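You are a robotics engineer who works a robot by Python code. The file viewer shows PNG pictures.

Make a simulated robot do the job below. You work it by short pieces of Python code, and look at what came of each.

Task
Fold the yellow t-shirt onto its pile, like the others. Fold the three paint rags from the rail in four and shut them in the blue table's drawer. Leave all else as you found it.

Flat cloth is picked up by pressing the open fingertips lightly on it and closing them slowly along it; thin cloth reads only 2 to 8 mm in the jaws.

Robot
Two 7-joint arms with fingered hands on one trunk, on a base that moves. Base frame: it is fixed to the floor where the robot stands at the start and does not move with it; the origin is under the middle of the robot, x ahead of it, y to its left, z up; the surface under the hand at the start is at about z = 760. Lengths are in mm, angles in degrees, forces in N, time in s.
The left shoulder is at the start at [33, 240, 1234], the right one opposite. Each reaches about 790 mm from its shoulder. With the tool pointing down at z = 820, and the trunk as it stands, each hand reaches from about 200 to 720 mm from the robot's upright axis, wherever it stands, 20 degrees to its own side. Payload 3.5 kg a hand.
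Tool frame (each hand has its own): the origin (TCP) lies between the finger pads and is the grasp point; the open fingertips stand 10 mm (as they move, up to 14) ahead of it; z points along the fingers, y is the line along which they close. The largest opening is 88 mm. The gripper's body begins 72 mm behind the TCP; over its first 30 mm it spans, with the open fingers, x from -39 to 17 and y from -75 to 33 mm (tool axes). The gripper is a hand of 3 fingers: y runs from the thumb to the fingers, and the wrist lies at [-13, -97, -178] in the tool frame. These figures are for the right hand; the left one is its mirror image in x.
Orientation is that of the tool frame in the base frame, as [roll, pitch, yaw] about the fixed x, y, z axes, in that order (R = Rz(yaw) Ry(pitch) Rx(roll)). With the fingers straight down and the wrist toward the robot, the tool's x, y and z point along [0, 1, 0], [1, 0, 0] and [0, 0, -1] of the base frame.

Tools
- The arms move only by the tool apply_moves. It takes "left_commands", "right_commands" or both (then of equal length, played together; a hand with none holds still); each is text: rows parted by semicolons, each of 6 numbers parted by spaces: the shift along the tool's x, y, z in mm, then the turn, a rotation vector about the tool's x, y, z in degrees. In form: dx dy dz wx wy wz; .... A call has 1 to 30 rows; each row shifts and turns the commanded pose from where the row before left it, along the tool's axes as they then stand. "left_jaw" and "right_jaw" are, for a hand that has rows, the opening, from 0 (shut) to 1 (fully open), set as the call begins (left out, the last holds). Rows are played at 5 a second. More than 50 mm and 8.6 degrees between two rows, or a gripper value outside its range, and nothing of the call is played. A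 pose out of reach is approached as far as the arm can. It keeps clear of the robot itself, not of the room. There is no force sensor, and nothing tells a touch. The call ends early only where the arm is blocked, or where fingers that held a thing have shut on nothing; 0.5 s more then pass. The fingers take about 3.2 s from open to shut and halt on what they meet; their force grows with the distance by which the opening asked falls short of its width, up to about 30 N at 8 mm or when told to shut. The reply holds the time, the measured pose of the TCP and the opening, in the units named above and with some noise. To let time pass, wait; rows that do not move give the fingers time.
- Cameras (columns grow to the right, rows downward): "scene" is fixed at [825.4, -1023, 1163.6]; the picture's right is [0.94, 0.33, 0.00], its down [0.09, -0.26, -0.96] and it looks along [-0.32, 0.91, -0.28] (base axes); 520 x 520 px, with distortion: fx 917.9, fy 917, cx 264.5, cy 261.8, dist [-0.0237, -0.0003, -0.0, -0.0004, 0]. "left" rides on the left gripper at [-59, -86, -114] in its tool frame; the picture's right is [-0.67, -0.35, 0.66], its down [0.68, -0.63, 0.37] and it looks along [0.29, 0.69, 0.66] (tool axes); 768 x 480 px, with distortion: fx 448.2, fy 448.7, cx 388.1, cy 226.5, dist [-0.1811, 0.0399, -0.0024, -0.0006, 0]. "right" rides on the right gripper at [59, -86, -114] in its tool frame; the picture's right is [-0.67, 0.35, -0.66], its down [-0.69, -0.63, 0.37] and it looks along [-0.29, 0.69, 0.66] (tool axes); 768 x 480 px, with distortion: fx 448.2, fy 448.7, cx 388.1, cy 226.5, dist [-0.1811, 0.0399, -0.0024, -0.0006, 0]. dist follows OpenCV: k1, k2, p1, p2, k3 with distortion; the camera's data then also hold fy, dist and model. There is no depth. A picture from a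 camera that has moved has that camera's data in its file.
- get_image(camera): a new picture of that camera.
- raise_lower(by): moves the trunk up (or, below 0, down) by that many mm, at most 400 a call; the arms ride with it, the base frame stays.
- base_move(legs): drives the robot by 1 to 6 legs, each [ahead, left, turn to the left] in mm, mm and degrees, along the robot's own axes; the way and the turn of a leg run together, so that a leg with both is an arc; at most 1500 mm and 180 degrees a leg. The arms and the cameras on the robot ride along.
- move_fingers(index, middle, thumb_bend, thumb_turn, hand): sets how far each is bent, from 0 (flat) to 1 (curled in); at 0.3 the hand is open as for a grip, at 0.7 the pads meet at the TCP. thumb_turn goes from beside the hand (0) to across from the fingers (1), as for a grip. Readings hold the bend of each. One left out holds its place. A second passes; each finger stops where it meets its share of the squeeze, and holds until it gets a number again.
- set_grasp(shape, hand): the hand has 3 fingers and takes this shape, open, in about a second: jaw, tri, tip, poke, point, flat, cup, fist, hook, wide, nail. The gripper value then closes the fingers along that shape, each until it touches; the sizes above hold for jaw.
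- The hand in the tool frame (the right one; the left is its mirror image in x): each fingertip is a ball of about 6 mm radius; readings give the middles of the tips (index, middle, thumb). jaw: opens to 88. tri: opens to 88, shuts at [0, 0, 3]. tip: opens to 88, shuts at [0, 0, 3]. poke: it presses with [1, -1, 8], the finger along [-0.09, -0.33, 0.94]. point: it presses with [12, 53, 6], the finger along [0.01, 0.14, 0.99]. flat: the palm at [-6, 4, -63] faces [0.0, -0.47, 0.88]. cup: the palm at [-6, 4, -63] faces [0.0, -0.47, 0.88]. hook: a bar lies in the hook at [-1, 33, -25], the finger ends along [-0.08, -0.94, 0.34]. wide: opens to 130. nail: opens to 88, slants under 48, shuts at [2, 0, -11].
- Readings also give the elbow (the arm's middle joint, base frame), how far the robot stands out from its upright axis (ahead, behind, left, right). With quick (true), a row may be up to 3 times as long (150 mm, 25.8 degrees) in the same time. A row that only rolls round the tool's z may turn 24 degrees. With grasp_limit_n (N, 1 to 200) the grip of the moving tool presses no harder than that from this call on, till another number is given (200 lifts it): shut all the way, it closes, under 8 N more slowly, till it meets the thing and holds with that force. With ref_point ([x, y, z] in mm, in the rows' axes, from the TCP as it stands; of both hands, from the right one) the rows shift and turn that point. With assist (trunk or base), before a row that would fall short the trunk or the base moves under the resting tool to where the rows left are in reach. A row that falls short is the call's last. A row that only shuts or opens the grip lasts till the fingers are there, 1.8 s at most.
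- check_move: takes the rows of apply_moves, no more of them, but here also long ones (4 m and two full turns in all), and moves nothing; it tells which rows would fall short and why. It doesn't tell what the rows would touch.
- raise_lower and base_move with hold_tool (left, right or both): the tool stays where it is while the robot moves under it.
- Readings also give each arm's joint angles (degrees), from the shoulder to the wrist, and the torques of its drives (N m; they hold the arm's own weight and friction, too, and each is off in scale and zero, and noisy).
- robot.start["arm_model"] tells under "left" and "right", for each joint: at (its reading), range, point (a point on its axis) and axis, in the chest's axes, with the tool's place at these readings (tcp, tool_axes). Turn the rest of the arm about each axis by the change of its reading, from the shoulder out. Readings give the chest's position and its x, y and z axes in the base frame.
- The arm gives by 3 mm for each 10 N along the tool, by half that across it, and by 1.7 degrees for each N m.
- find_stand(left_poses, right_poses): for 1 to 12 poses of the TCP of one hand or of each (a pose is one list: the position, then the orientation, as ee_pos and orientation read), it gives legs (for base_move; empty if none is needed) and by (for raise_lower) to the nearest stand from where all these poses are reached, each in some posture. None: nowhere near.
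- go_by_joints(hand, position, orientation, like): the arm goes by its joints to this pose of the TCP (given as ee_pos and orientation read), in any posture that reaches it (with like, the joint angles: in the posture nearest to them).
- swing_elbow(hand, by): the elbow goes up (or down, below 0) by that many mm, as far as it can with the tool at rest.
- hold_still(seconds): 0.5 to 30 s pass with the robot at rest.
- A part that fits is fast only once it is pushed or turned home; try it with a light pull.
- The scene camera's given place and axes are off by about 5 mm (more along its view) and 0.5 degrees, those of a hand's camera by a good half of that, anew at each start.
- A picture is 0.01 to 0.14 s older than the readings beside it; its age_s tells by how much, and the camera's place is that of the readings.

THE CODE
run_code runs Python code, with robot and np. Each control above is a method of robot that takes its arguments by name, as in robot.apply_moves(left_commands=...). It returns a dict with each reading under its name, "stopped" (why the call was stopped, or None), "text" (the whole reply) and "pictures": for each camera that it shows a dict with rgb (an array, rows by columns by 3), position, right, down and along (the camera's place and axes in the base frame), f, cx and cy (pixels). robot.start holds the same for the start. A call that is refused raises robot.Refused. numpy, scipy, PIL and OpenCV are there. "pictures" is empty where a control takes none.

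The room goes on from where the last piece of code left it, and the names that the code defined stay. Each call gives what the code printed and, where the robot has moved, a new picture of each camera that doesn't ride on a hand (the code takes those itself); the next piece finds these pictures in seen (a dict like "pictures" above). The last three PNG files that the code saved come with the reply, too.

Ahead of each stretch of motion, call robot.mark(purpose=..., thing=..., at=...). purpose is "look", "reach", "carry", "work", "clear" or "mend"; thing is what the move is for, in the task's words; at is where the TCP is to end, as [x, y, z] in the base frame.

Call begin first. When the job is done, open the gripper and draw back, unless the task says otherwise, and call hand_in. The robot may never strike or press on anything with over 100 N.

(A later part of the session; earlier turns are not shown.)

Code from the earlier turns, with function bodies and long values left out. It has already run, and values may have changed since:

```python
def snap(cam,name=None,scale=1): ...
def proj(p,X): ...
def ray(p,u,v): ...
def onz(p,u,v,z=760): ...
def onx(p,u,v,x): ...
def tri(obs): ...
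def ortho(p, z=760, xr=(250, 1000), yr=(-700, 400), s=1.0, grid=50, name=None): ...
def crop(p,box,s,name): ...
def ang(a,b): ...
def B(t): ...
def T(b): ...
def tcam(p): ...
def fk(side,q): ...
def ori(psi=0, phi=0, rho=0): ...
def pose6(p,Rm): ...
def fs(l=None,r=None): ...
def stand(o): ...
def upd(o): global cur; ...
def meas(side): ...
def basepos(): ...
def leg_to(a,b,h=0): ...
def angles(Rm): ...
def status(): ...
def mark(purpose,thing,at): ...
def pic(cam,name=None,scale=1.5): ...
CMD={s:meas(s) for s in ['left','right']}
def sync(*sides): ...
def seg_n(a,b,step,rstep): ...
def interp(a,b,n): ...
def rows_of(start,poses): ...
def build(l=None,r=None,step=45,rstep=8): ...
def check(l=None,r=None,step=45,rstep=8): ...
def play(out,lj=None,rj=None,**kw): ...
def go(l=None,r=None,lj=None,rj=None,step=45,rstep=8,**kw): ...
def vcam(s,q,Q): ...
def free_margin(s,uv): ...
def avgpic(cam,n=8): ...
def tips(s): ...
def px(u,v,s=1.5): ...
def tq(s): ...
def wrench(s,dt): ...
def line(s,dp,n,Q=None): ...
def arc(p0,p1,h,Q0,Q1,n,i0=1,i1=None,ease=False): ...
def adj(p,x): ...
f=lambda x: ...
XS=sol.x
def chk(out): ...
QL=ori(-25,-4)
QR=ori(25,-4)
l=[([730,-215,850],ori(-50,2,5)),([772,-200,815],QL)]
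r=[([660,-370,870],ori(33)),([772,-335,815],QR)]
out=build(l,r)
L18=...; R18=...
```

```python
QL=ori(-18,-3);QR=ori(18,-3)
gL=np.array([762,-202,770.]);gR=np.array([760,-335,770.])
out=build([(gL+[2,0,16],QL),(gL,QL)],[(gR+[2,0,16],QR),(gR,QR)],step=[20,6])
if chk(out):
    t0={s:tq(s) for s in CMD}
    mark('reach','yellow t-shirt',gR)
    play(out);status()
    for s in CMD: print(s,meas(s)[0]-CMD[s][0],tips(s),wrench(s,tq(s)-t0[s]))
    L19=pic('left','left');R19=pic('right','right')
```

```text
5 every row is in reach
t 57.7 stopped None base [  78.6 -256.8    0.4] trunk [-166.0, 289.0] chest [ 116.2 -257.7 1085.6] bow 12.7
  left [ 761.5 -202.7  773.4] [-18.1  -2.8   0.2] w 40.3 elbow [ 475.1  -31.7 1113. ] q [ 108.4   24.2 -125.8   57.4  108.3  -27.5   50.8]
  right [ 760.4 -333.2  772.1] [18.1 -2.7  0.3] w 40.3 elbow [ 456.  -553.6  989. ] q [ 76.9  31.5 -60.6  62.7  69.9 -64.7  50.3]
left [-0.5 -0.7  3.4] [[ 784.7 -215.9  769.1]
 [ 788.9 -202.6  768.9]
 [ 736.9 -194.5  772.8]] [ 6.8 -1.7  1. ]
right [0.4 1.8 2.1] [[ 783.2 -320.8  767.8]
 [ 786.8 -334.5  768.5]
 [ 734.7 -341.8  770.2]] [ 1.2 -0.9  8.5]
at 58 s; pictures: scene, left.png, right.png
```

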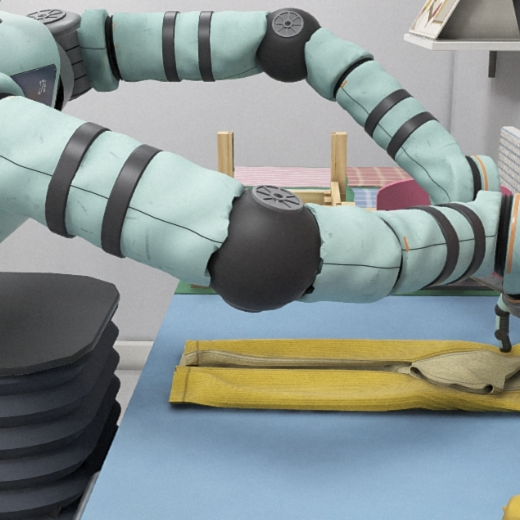

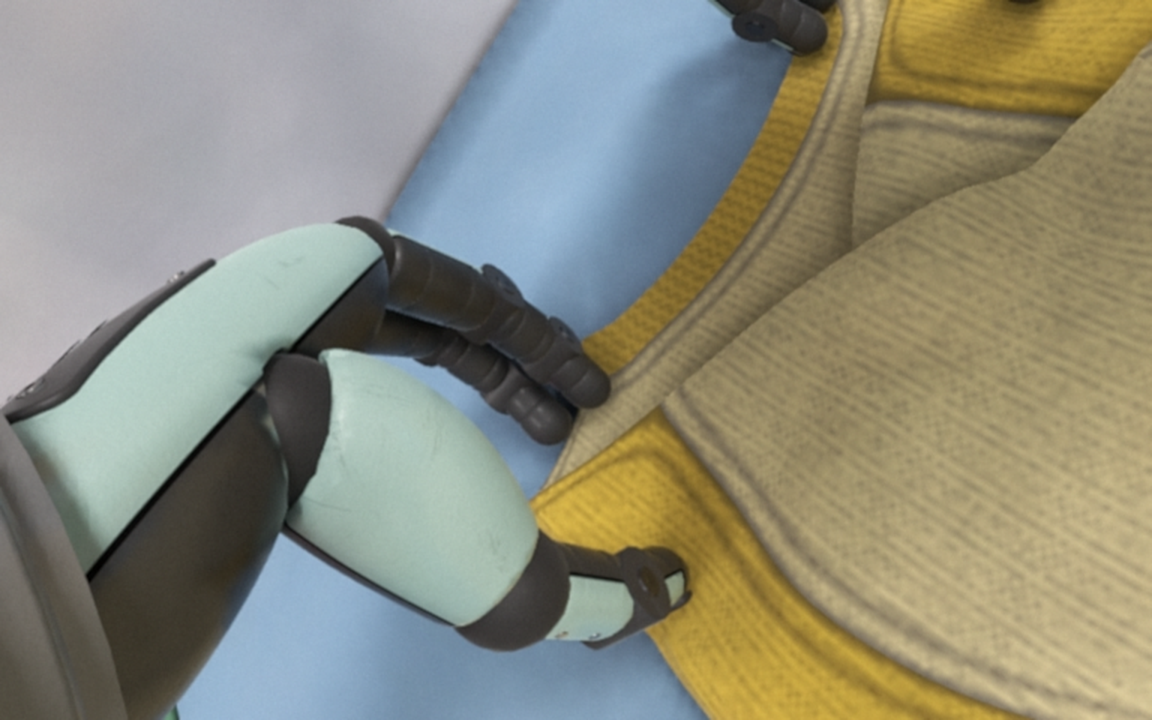

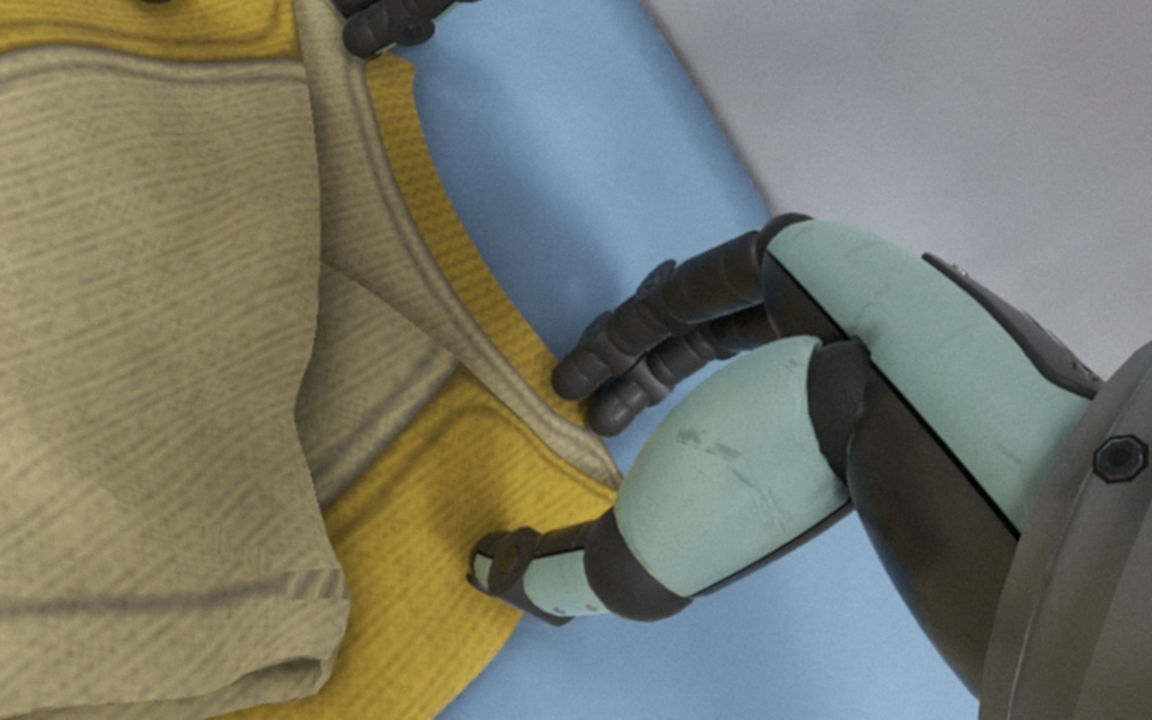

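```python
mark('reach','yellow t-shirt',gR+[-16,-5,0])
out={'left':line('left',-QL[:,1]*np.array([16,16,0])+[0,0,-1.2],6),'right':line('right',-QR[:,1]*np.array([16,16,0])+[0,0,-0.5],6)}
for s in out: out[s]+= [out[s][-1]]*3
play(out,0,0);status()
for s in CMD: print(s,meas(s)[0]-CMD[s][0],tips(s),wrench(s,tq(s)-t0[s]))
L20=pic('left','c1');R20=pic('right','c2')
```

```text
t 60.0 stopped None base [  78.6 -256.8    0.4] trunk [-166.0, 289.0] chest [ 116.5 -257.7 1084.7] bow 12.8
  left [ 746.5 -198.9  773.7] [-18.1  -3.    0.1] w 0.0 elbow [ 475.3  -14.  1119. ] q [ 108.5   28.  -122.5   64.4   97.   -29.3   60.6]
  right [ 745.4 -337.5  772.3] [18.1 -3.   0.4] w 0.7 elbow [ 451.2 -568.9  986. ] q [ 75.5  34.3 -60.7  68.9  69.4 -66.9  54.1]
left [-0.3 -1.8  4.9] [[ 747.6 -204.5  769.3]
 [ 753.7 -190.2  769.8]
 [ 735.1 -195.2  771.8]] [12.8 -6.7  0.4]
right [0.6 2.4 2.8] [[ 746.6 -330.7  767.6]
 [ 753.  -344.2  766.7]
 [ 733.2 -341.7  769.6]] [2.9 2.2 7.3]
at 60 s; pictures: scene, c1.png, c2.png
```

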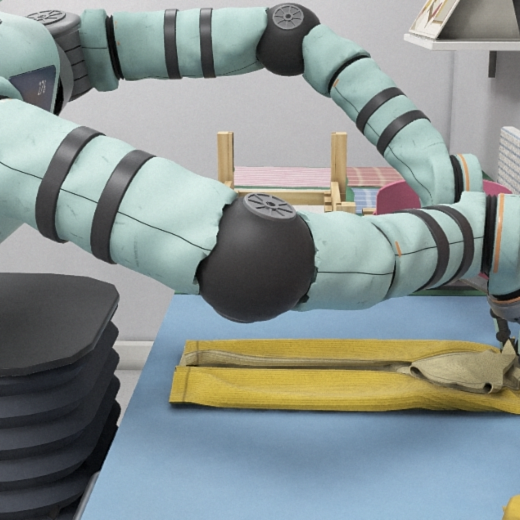

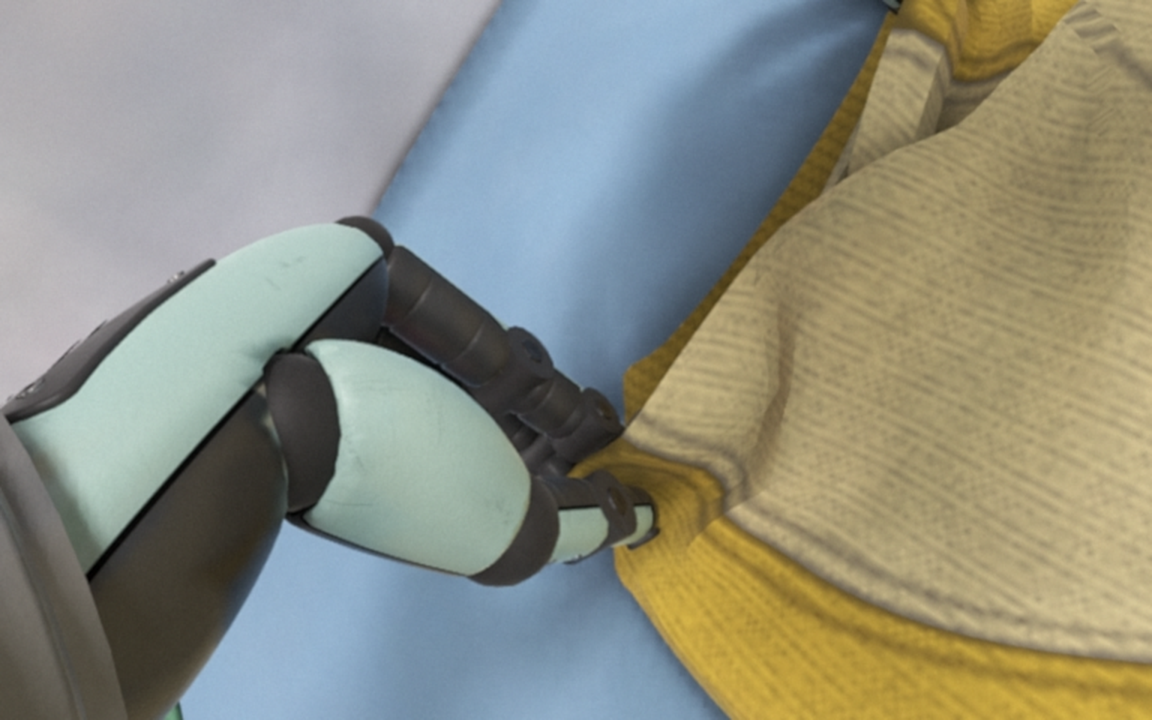

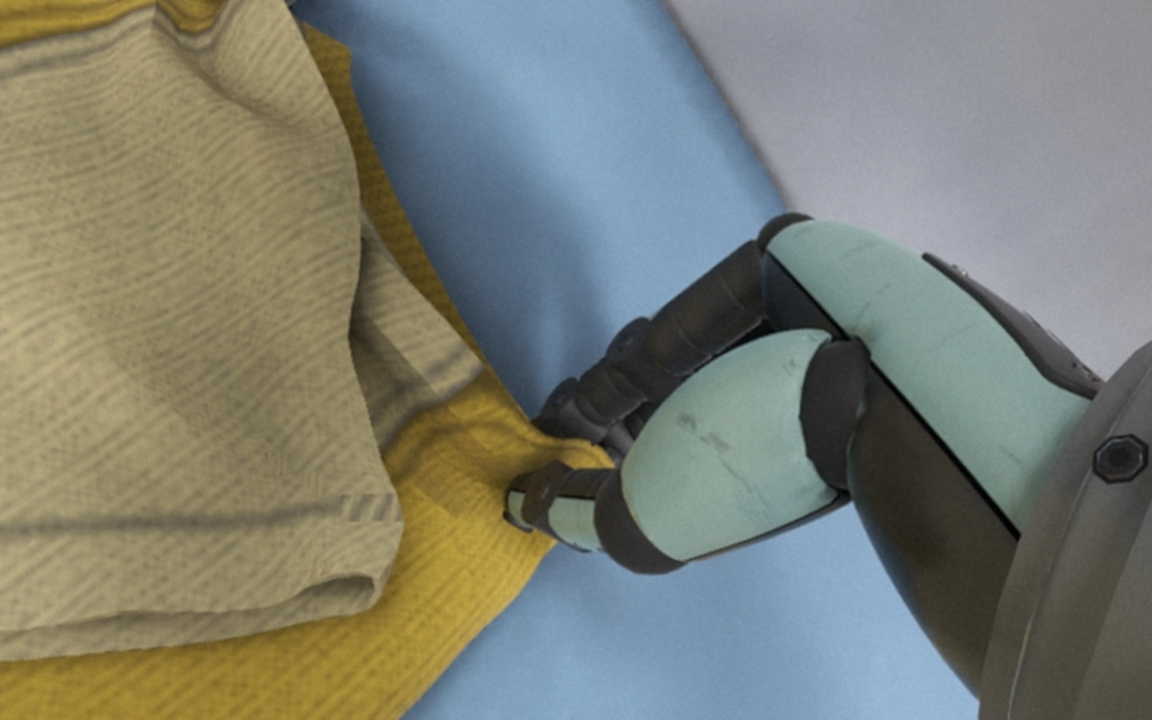

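```python
mark('work','yellow t-shirt',[417,-335,803])
bL,bR=-197,-336
l=[([735,bL,792],QL),([700,bL,825],ori(-18,0)),([645,bL,866],ori(-19,4))]
r=[([734,bR,792],QR),([699,bR,825],ori(18,0)),([644,bR,866],ori(19,4))]
if go(l,r,step=25):
    o=upd(robot.raise_lower(by=70));sync();print([k for k in o if 'hand' in k])
status()
L21=pic('left','left');R21=pic('right','right')
l=[([590,bL,928],ori(-20,8)),([500,bL,875],ori(-22,14)),([445,bL,830],ori(-24,19)),([417,bL,803],ori(-25,22))]
r=[([590,bR,928],ori(20,8)),([500,bR,875],ori(22,14)),([445,bR,830],ori(24,19)),([417,bR,803],ori(25,22))]
chk(build(l,r,step=30))
```

```text
[]
t 64.8 stopped None base [  78.5 -256.8    0.4] trunk [-236.0, 219.0] chest [  90.3 -257.7 1158.8] bow 7.6
  left [ 644.6 -197.1  935.5] [-19.    3.9   0.3] w 0.0 elbow [ 421.8  100.1 1183. ] q [ 91.7  47.7 -87.  100.2  68.4 -63.1  86.3]
  right [ 644.7 -335.4  934.7] [19.1  3.8  0.4] w 0.0 elbow [ 401.1 -631.9 1073. ] q [ 66.1  44.4 -53.5 102.2  67.2 -83.8  73.8]
11 every row is in reach
at 65 s; pictures: scene, left.png, right.png
```

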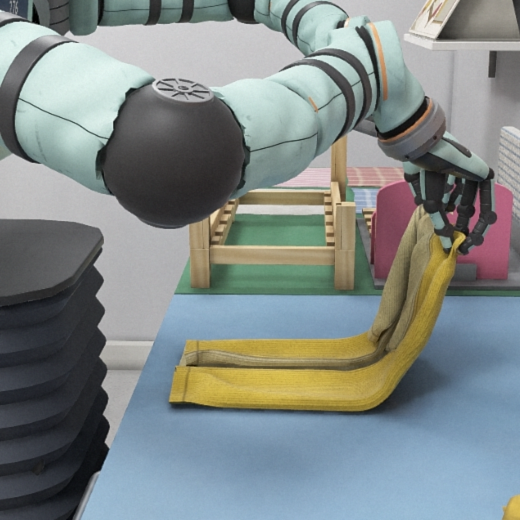

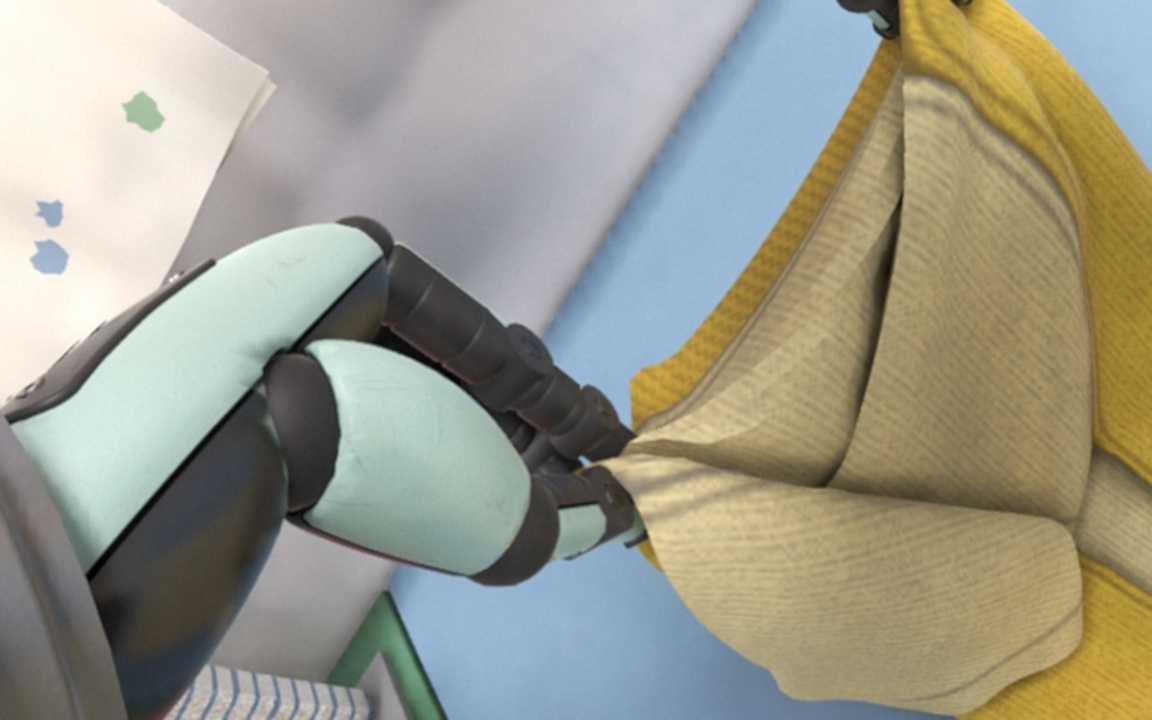

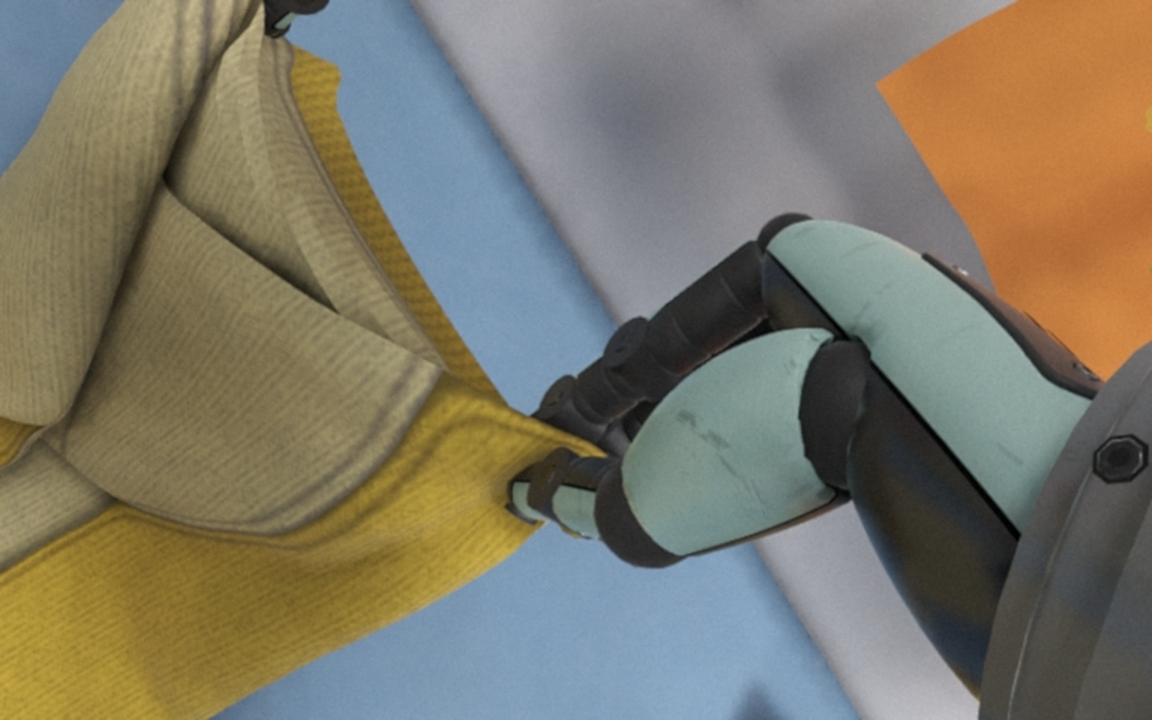

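```python
l=[([690,bL,880],ori(-20,3)),([728,bL,818],ori(-22,2)),([746,bL,780],ori(-24,0))]
r=[([690,bR,880],ori(19,3)),([727,bR,818],ori(18,2)),([745,bR,780],ori(18,0))]
out=build(l,r,step=28)
if chk(out):
    mark('mend','yellow t-shirt',[746,bL,780])
    play(out);status()
    L22=pic('left','left');R22=pic('right','right')
```

```text
8 every row is in reach
t 67.8 stopped None base [  78.6 -256.8    0.4] trunk [-236.0, 219.0] chest [  90.7 -257.8 1158.8] bow 7.6
  left [ 746.6 -198.5  780.9] [-24.    0.3  -0.3] w 0.0 elbow [ 430.4  -10.5 1072. ] q [ 78.5  20.8 -85.7  42.5  83.1 -36.6  32.9]
  right [ 745.5 -336.3  780.7] [18.2  0.3 -0.3] w 0.0 elbow [ 415.9 -527.6 1027. ] q [ 66.3  22.7 -57.8  50.4  59.3 -52.3  41.3]
at 68 s; pictures: scene, left.png, right.png
```

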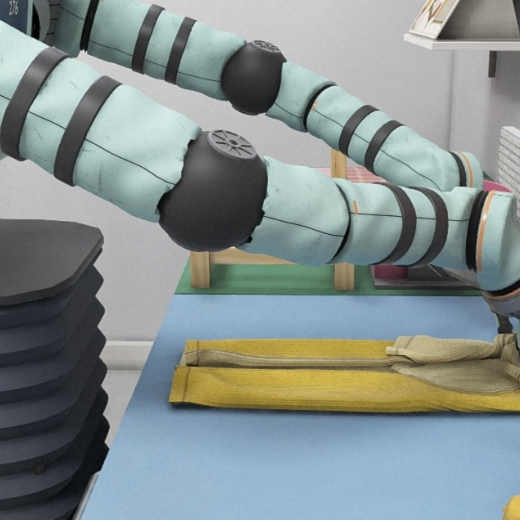

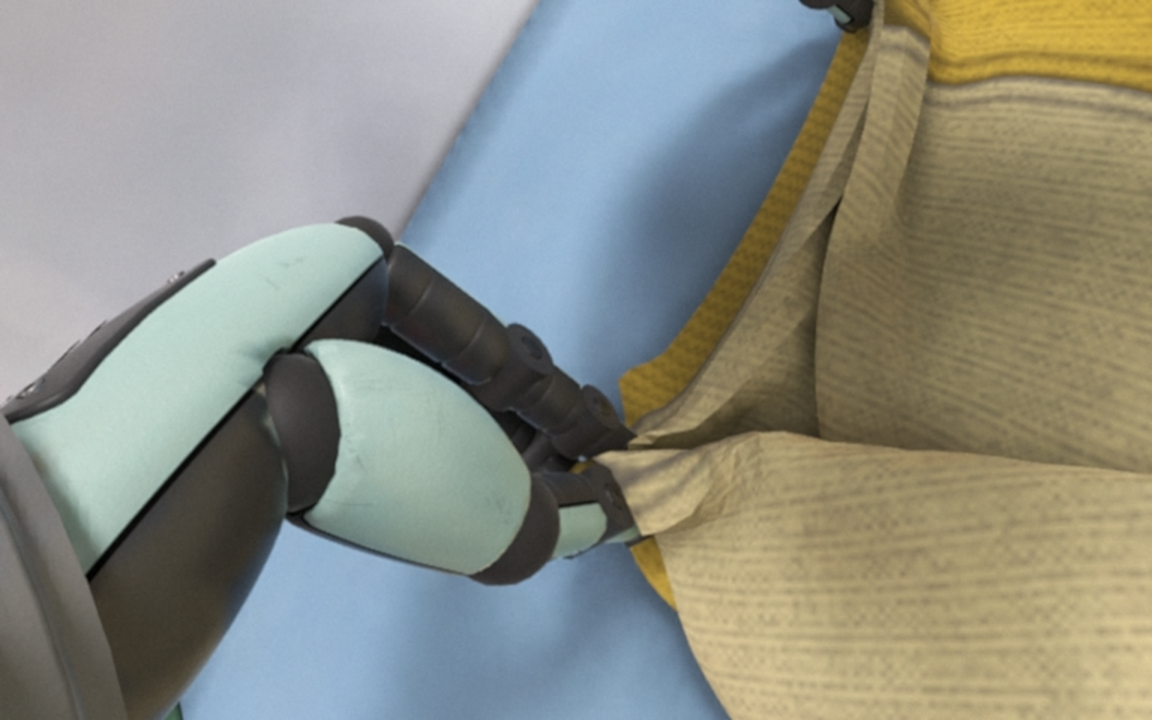

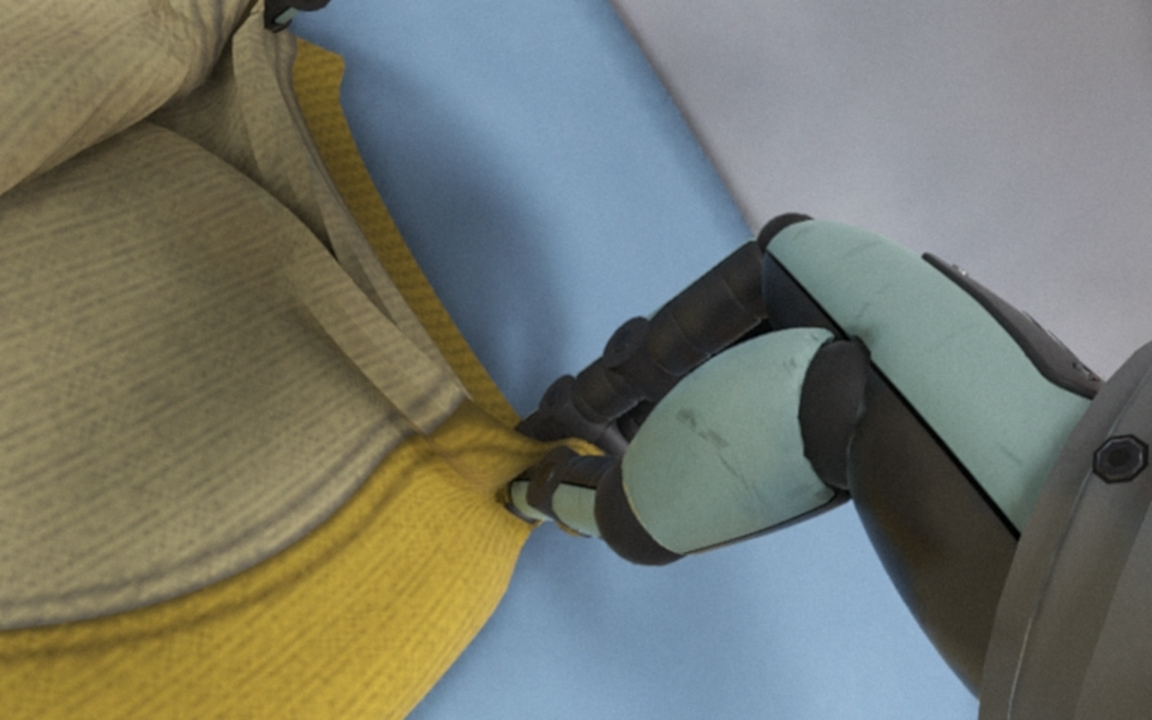

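```python
mark('mend','yellow t-shirt',[700,-150,860])
o1={'left':line('left',[17,-6,3],6,ori(-24,4)),'right':line('right',[17,5,3],6,ori(18,4))}
o1['left']+=interp(o1['left'][-1],(np.array([762,-202,830.]),ori(-26,6)),2)
o1['right']+=interp(o1['right'][-1],(np.array([760,-333,830.]),ori(20,6)),2)
o1['left']+=interp(o1['left'][-1],(np.array([680,-150,865.]),ori(-50,2)),4)
o1['right']+=interp(o1['right'][-1],(np.array([640,-350,880.]),ori(25,2)),4)
if chk(o1):
    play(o1,0.45,0.45);status()
    L23=pic('left','left');R23=pic('right','right')
    ortho(R23,z=775,xr=(540,830),yr=(-400,-90),s=3,grid=50,name='c1')
```

```text
12 every row is in reach
t 71.0 stopped None base [  78.6 -256.8    0.4] trunk [-236.0, 219.0] chest [  90.5 -257.8 1158.9] bow 7.6
  left [ 680.  -150.2  866.4] [-50.1   2.2  -0.2] w 40.9 elbow [ 410.1  116.3 1126. ] q [ 79.3  47.4 -81.4  78.  101.  -39.8   4.2]
  right [ 639.9 -350.5  880.4] [25.2  2.2 -0.3] w 40.3 elbow [ 385.3 -642.7 1051. ] q [ 60.7  45.3 -55.5  99.6  63.8 -73.5  62. ]
at 71 s; pictures: scene, left.png, right.png, c1.png
```

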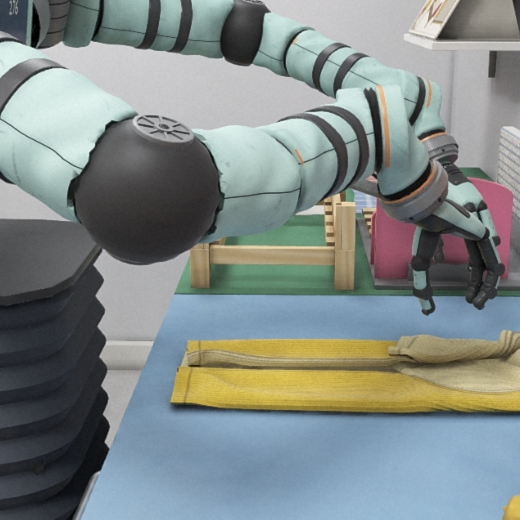

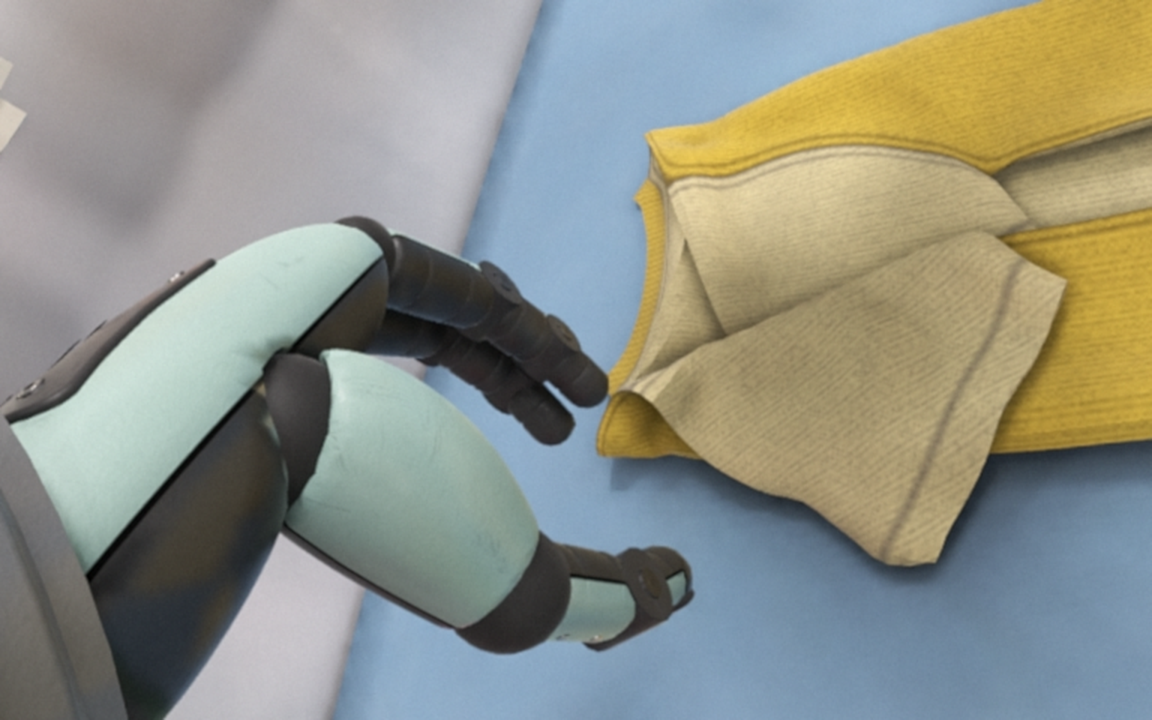

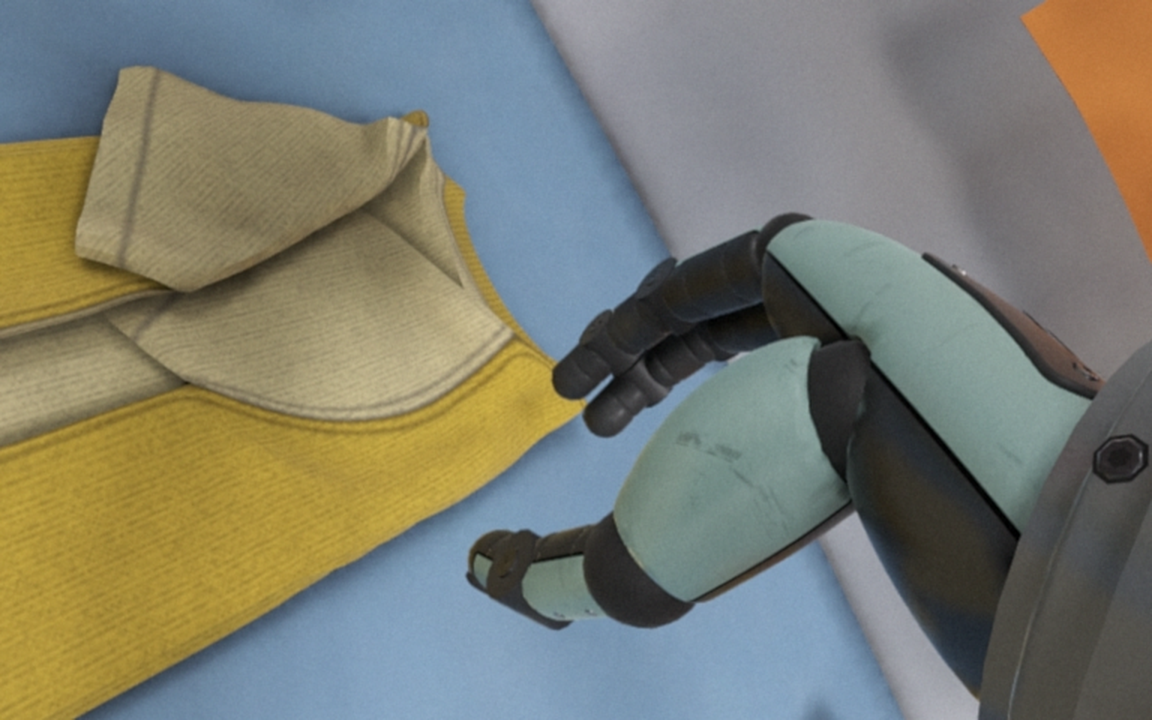

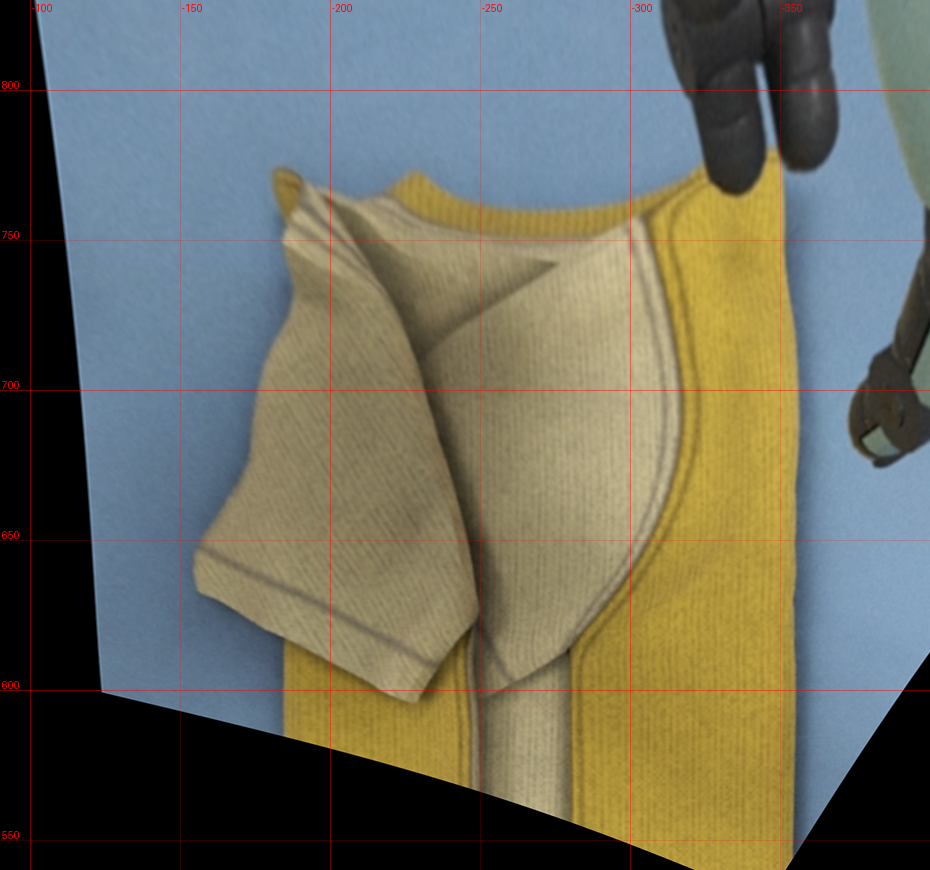

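```python
for n,a,b in [('tip',(936,562),(120,70)),('tipseam',(886,562),(157,68)),('low',(1067,281),(76,253)),('neckL',(620,390),(463,192)),('cornerL',(598,452),(427,114)),('cornerR',(645,133),(583,405)),('seamR',(668,185),(512,333))]:
    print(n,tri([(L23,*px(*a)),(R23,*px(*b))]))
QL=ori(-50,2);QR=ori(28,0)
gL=np.array([641,-161,770.])
l=[([645,-160,800],QL),(gL+[0,0,8],QL),(gL,QL)]
r=[([500,-345,865],ori(27,1)),([420,-340,850],QR),([412,-340,848],QR)]
out=build(l,r,step=[40,25,5]);chk(out)
```

```text
tip (array([ 637. , -146.1,  762.6]), [1.5774251413786415, 1.5774251413783928])
tipseam (array([ 652.5, -145.5,  762.5]), [1.4793567329497332, 1.4793567329495956])
low (array([ 594.3, -227.1,  774.1]), [1.9416957956508647, 1.9416957956511405])
neckL (array([ 789.1, -219.7,  753.8]), [4.083575836686652, 4.083575836686763])
cornerL (array([ 774.7, -182.2,  772.7]), [1.6593968410207993, 1.659396841020834])
cornerR (array([ 771.6, -348.2,  780.5]), [0.08757208552859845, 0.08757208552857654])
seamR (array([ 747.7, -304.5,  784. ]), [0.16113656735078372, 0.16113656735088375])
10 every row is in reach
at 71 s; pictures: scene
```

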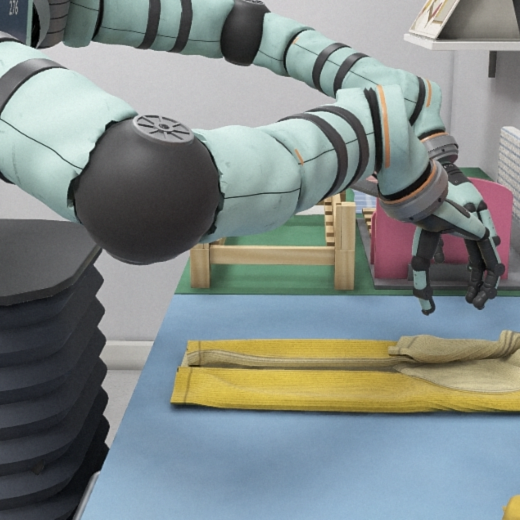

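```python
gL=np.array([645,-157,769.]);QL=ori(-50,1)
l=[([648,-156,800],QL),(gL+[0,0,8],QL),(gL,QL)]
out=build(l,r,step=[40,25,5])
mark('mend','yellow t-shirt',gL)
t0={s:tq(s) for s in CMD}
play(out,0.28,0.45);status()
print(meas('left')[0]-CMD['left'][0],tips('left'))
L24=pic('left','c1')
out={'left':line('left',[0,0,-0.5],1)};out['left']+=[out['left'][-1]]*5
play(out,0);status();print(tips('left'))
L25=pic('left','left');R25=pic('right','right')
```

```text
t 74.1 stopped None base [  78.6 -256.8    0.4] trunk [-236.0, 219.0] chest [  88.5 -258.  1159.5] bow 7.4
  left [ 644.9 -158.7  771.8] [-50.1   1.3  -0.2] w 25.1 elbow [ 403.7  105.7 1079. ] q [ 71.8  42.5 -86.4  76.3  87.5 -29.8   8.2]
  right [ 412.3 -341.4  847.9] [28.1  0.2  0. ] w 40.3 elbow [ 315.9 -683.9  997. ] q [ 42.7  49.7 -64.2 141.3  49.9 -99.1  93.5]
[-0.1 -1.7  2.8] [[ 653.4 -176.1  770. ]
 [ 663.7 -166.2  769.4]
 [ 632.6 -143.8  769.2]]
t 77.2 stopped None base [  78.6 -256.8    0.4] trunk [-236.0, 219.0] chest [  88.1 -258.1 1159.5] bow 7.4
  left [ 644.4 -158.6  772.4] [-50.1   1.2  -0.2] w 0.0 elbow [ 403.7  105.7 1080. ] q [ 71.8  42.5 -86.4  76.4  87.6 -29.9   8.3]
  right [ 412.2 -340.8  847.6] [28.   0.2  0. ] w 40.3 elbow [ 316.2 -682.9  997. ] q [ 42.7  49.5 -64.3 141.2  49.8 -99.2  93.6]
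[[ 641.4 -165.1  768.4]
 [ 652.6 -153.1  768.8]
 [ 640.2 -153.3  768.1]]
at 77 s; pictures: scene, c1.png, left.png, right.png
```

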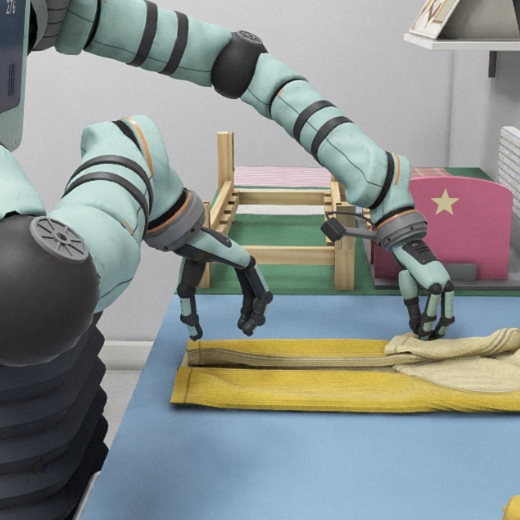

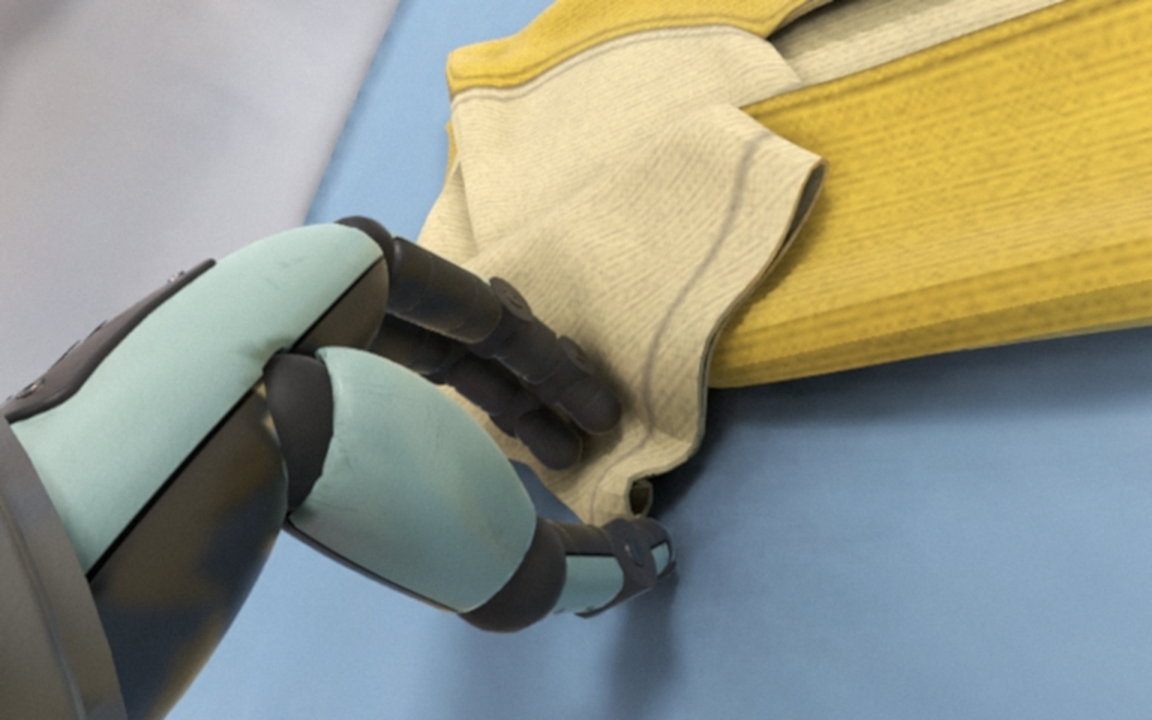

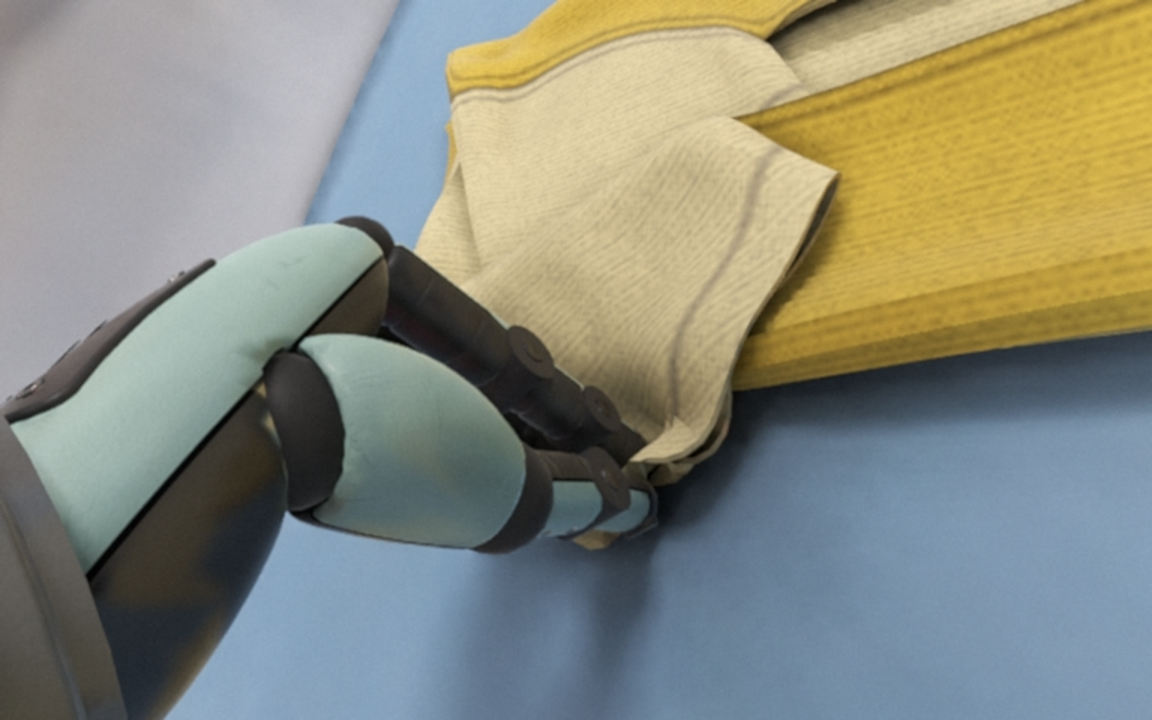

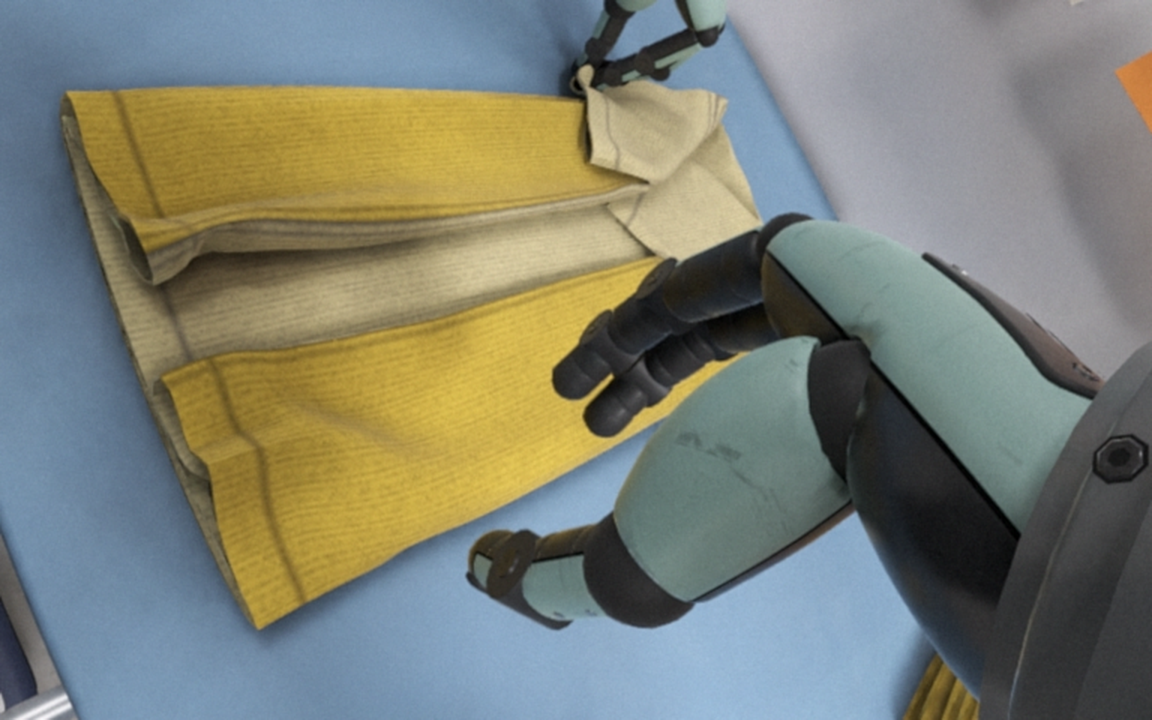

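```python
o1={'left':arc([644,-158,772],[690,-305,794],62,QL,ori(-92,-8,24),12)}
o2={'left':interp(o1['left'][-1],(np.array([692,-331,795.]),ori(-92,3,24)),6)}
o2['left']+=interp(o2['left'][-1],(np.array([692,-358,794.]),ori(-92,8,24)),2)
o2['left']+=interp(o2['left'][-1],(np.array([686,-360,825.]),ori(-90,8,22)),1)
o2['left']+=interp(o2['left'][-1],(np.array([610,-260,860.]),ori(-65,4,10)),4)
if chk({'left':o1['left']+o2['left']}):
    mark('mend','yellow t-shirt',[690,-305,794])
    if play(o1):
        mark('clear','yellow t-shirt',[610,-260,860])
        play(o2,0.45)
    status()
    L26=pic('left','left');R26=pic('right','right');S26=adj(pic('scene'),XS)
    crop(S26,(140,280,520,480),3,'c1')
```

```text
25 every row is in reach
t 83.6 stopped None base [  78.6 -256.8    0.4] trunk [-236.0, 219.0] chest [  89.4 -258.6 1159.4] bow 7.5
  left [ 609.7 -261.   861.7] [-65.    4.5   9.9] w 39.6 elbow [ 425.7   79.  1124. ] q [ 82.2  40.  -86.3  93.1  69.7 -38.4  26.6]
  right [ 412.8 -341.2  847.2] [28.   0.1  0. ] w 40.3 elbow [ 316.2 -682.9  996. ] q [ 42.7  49.5 -64.3 141.3  49.8 -99.3  93.6]
at 84 s; pictures: scene, left.png, right.png, c1.png
```

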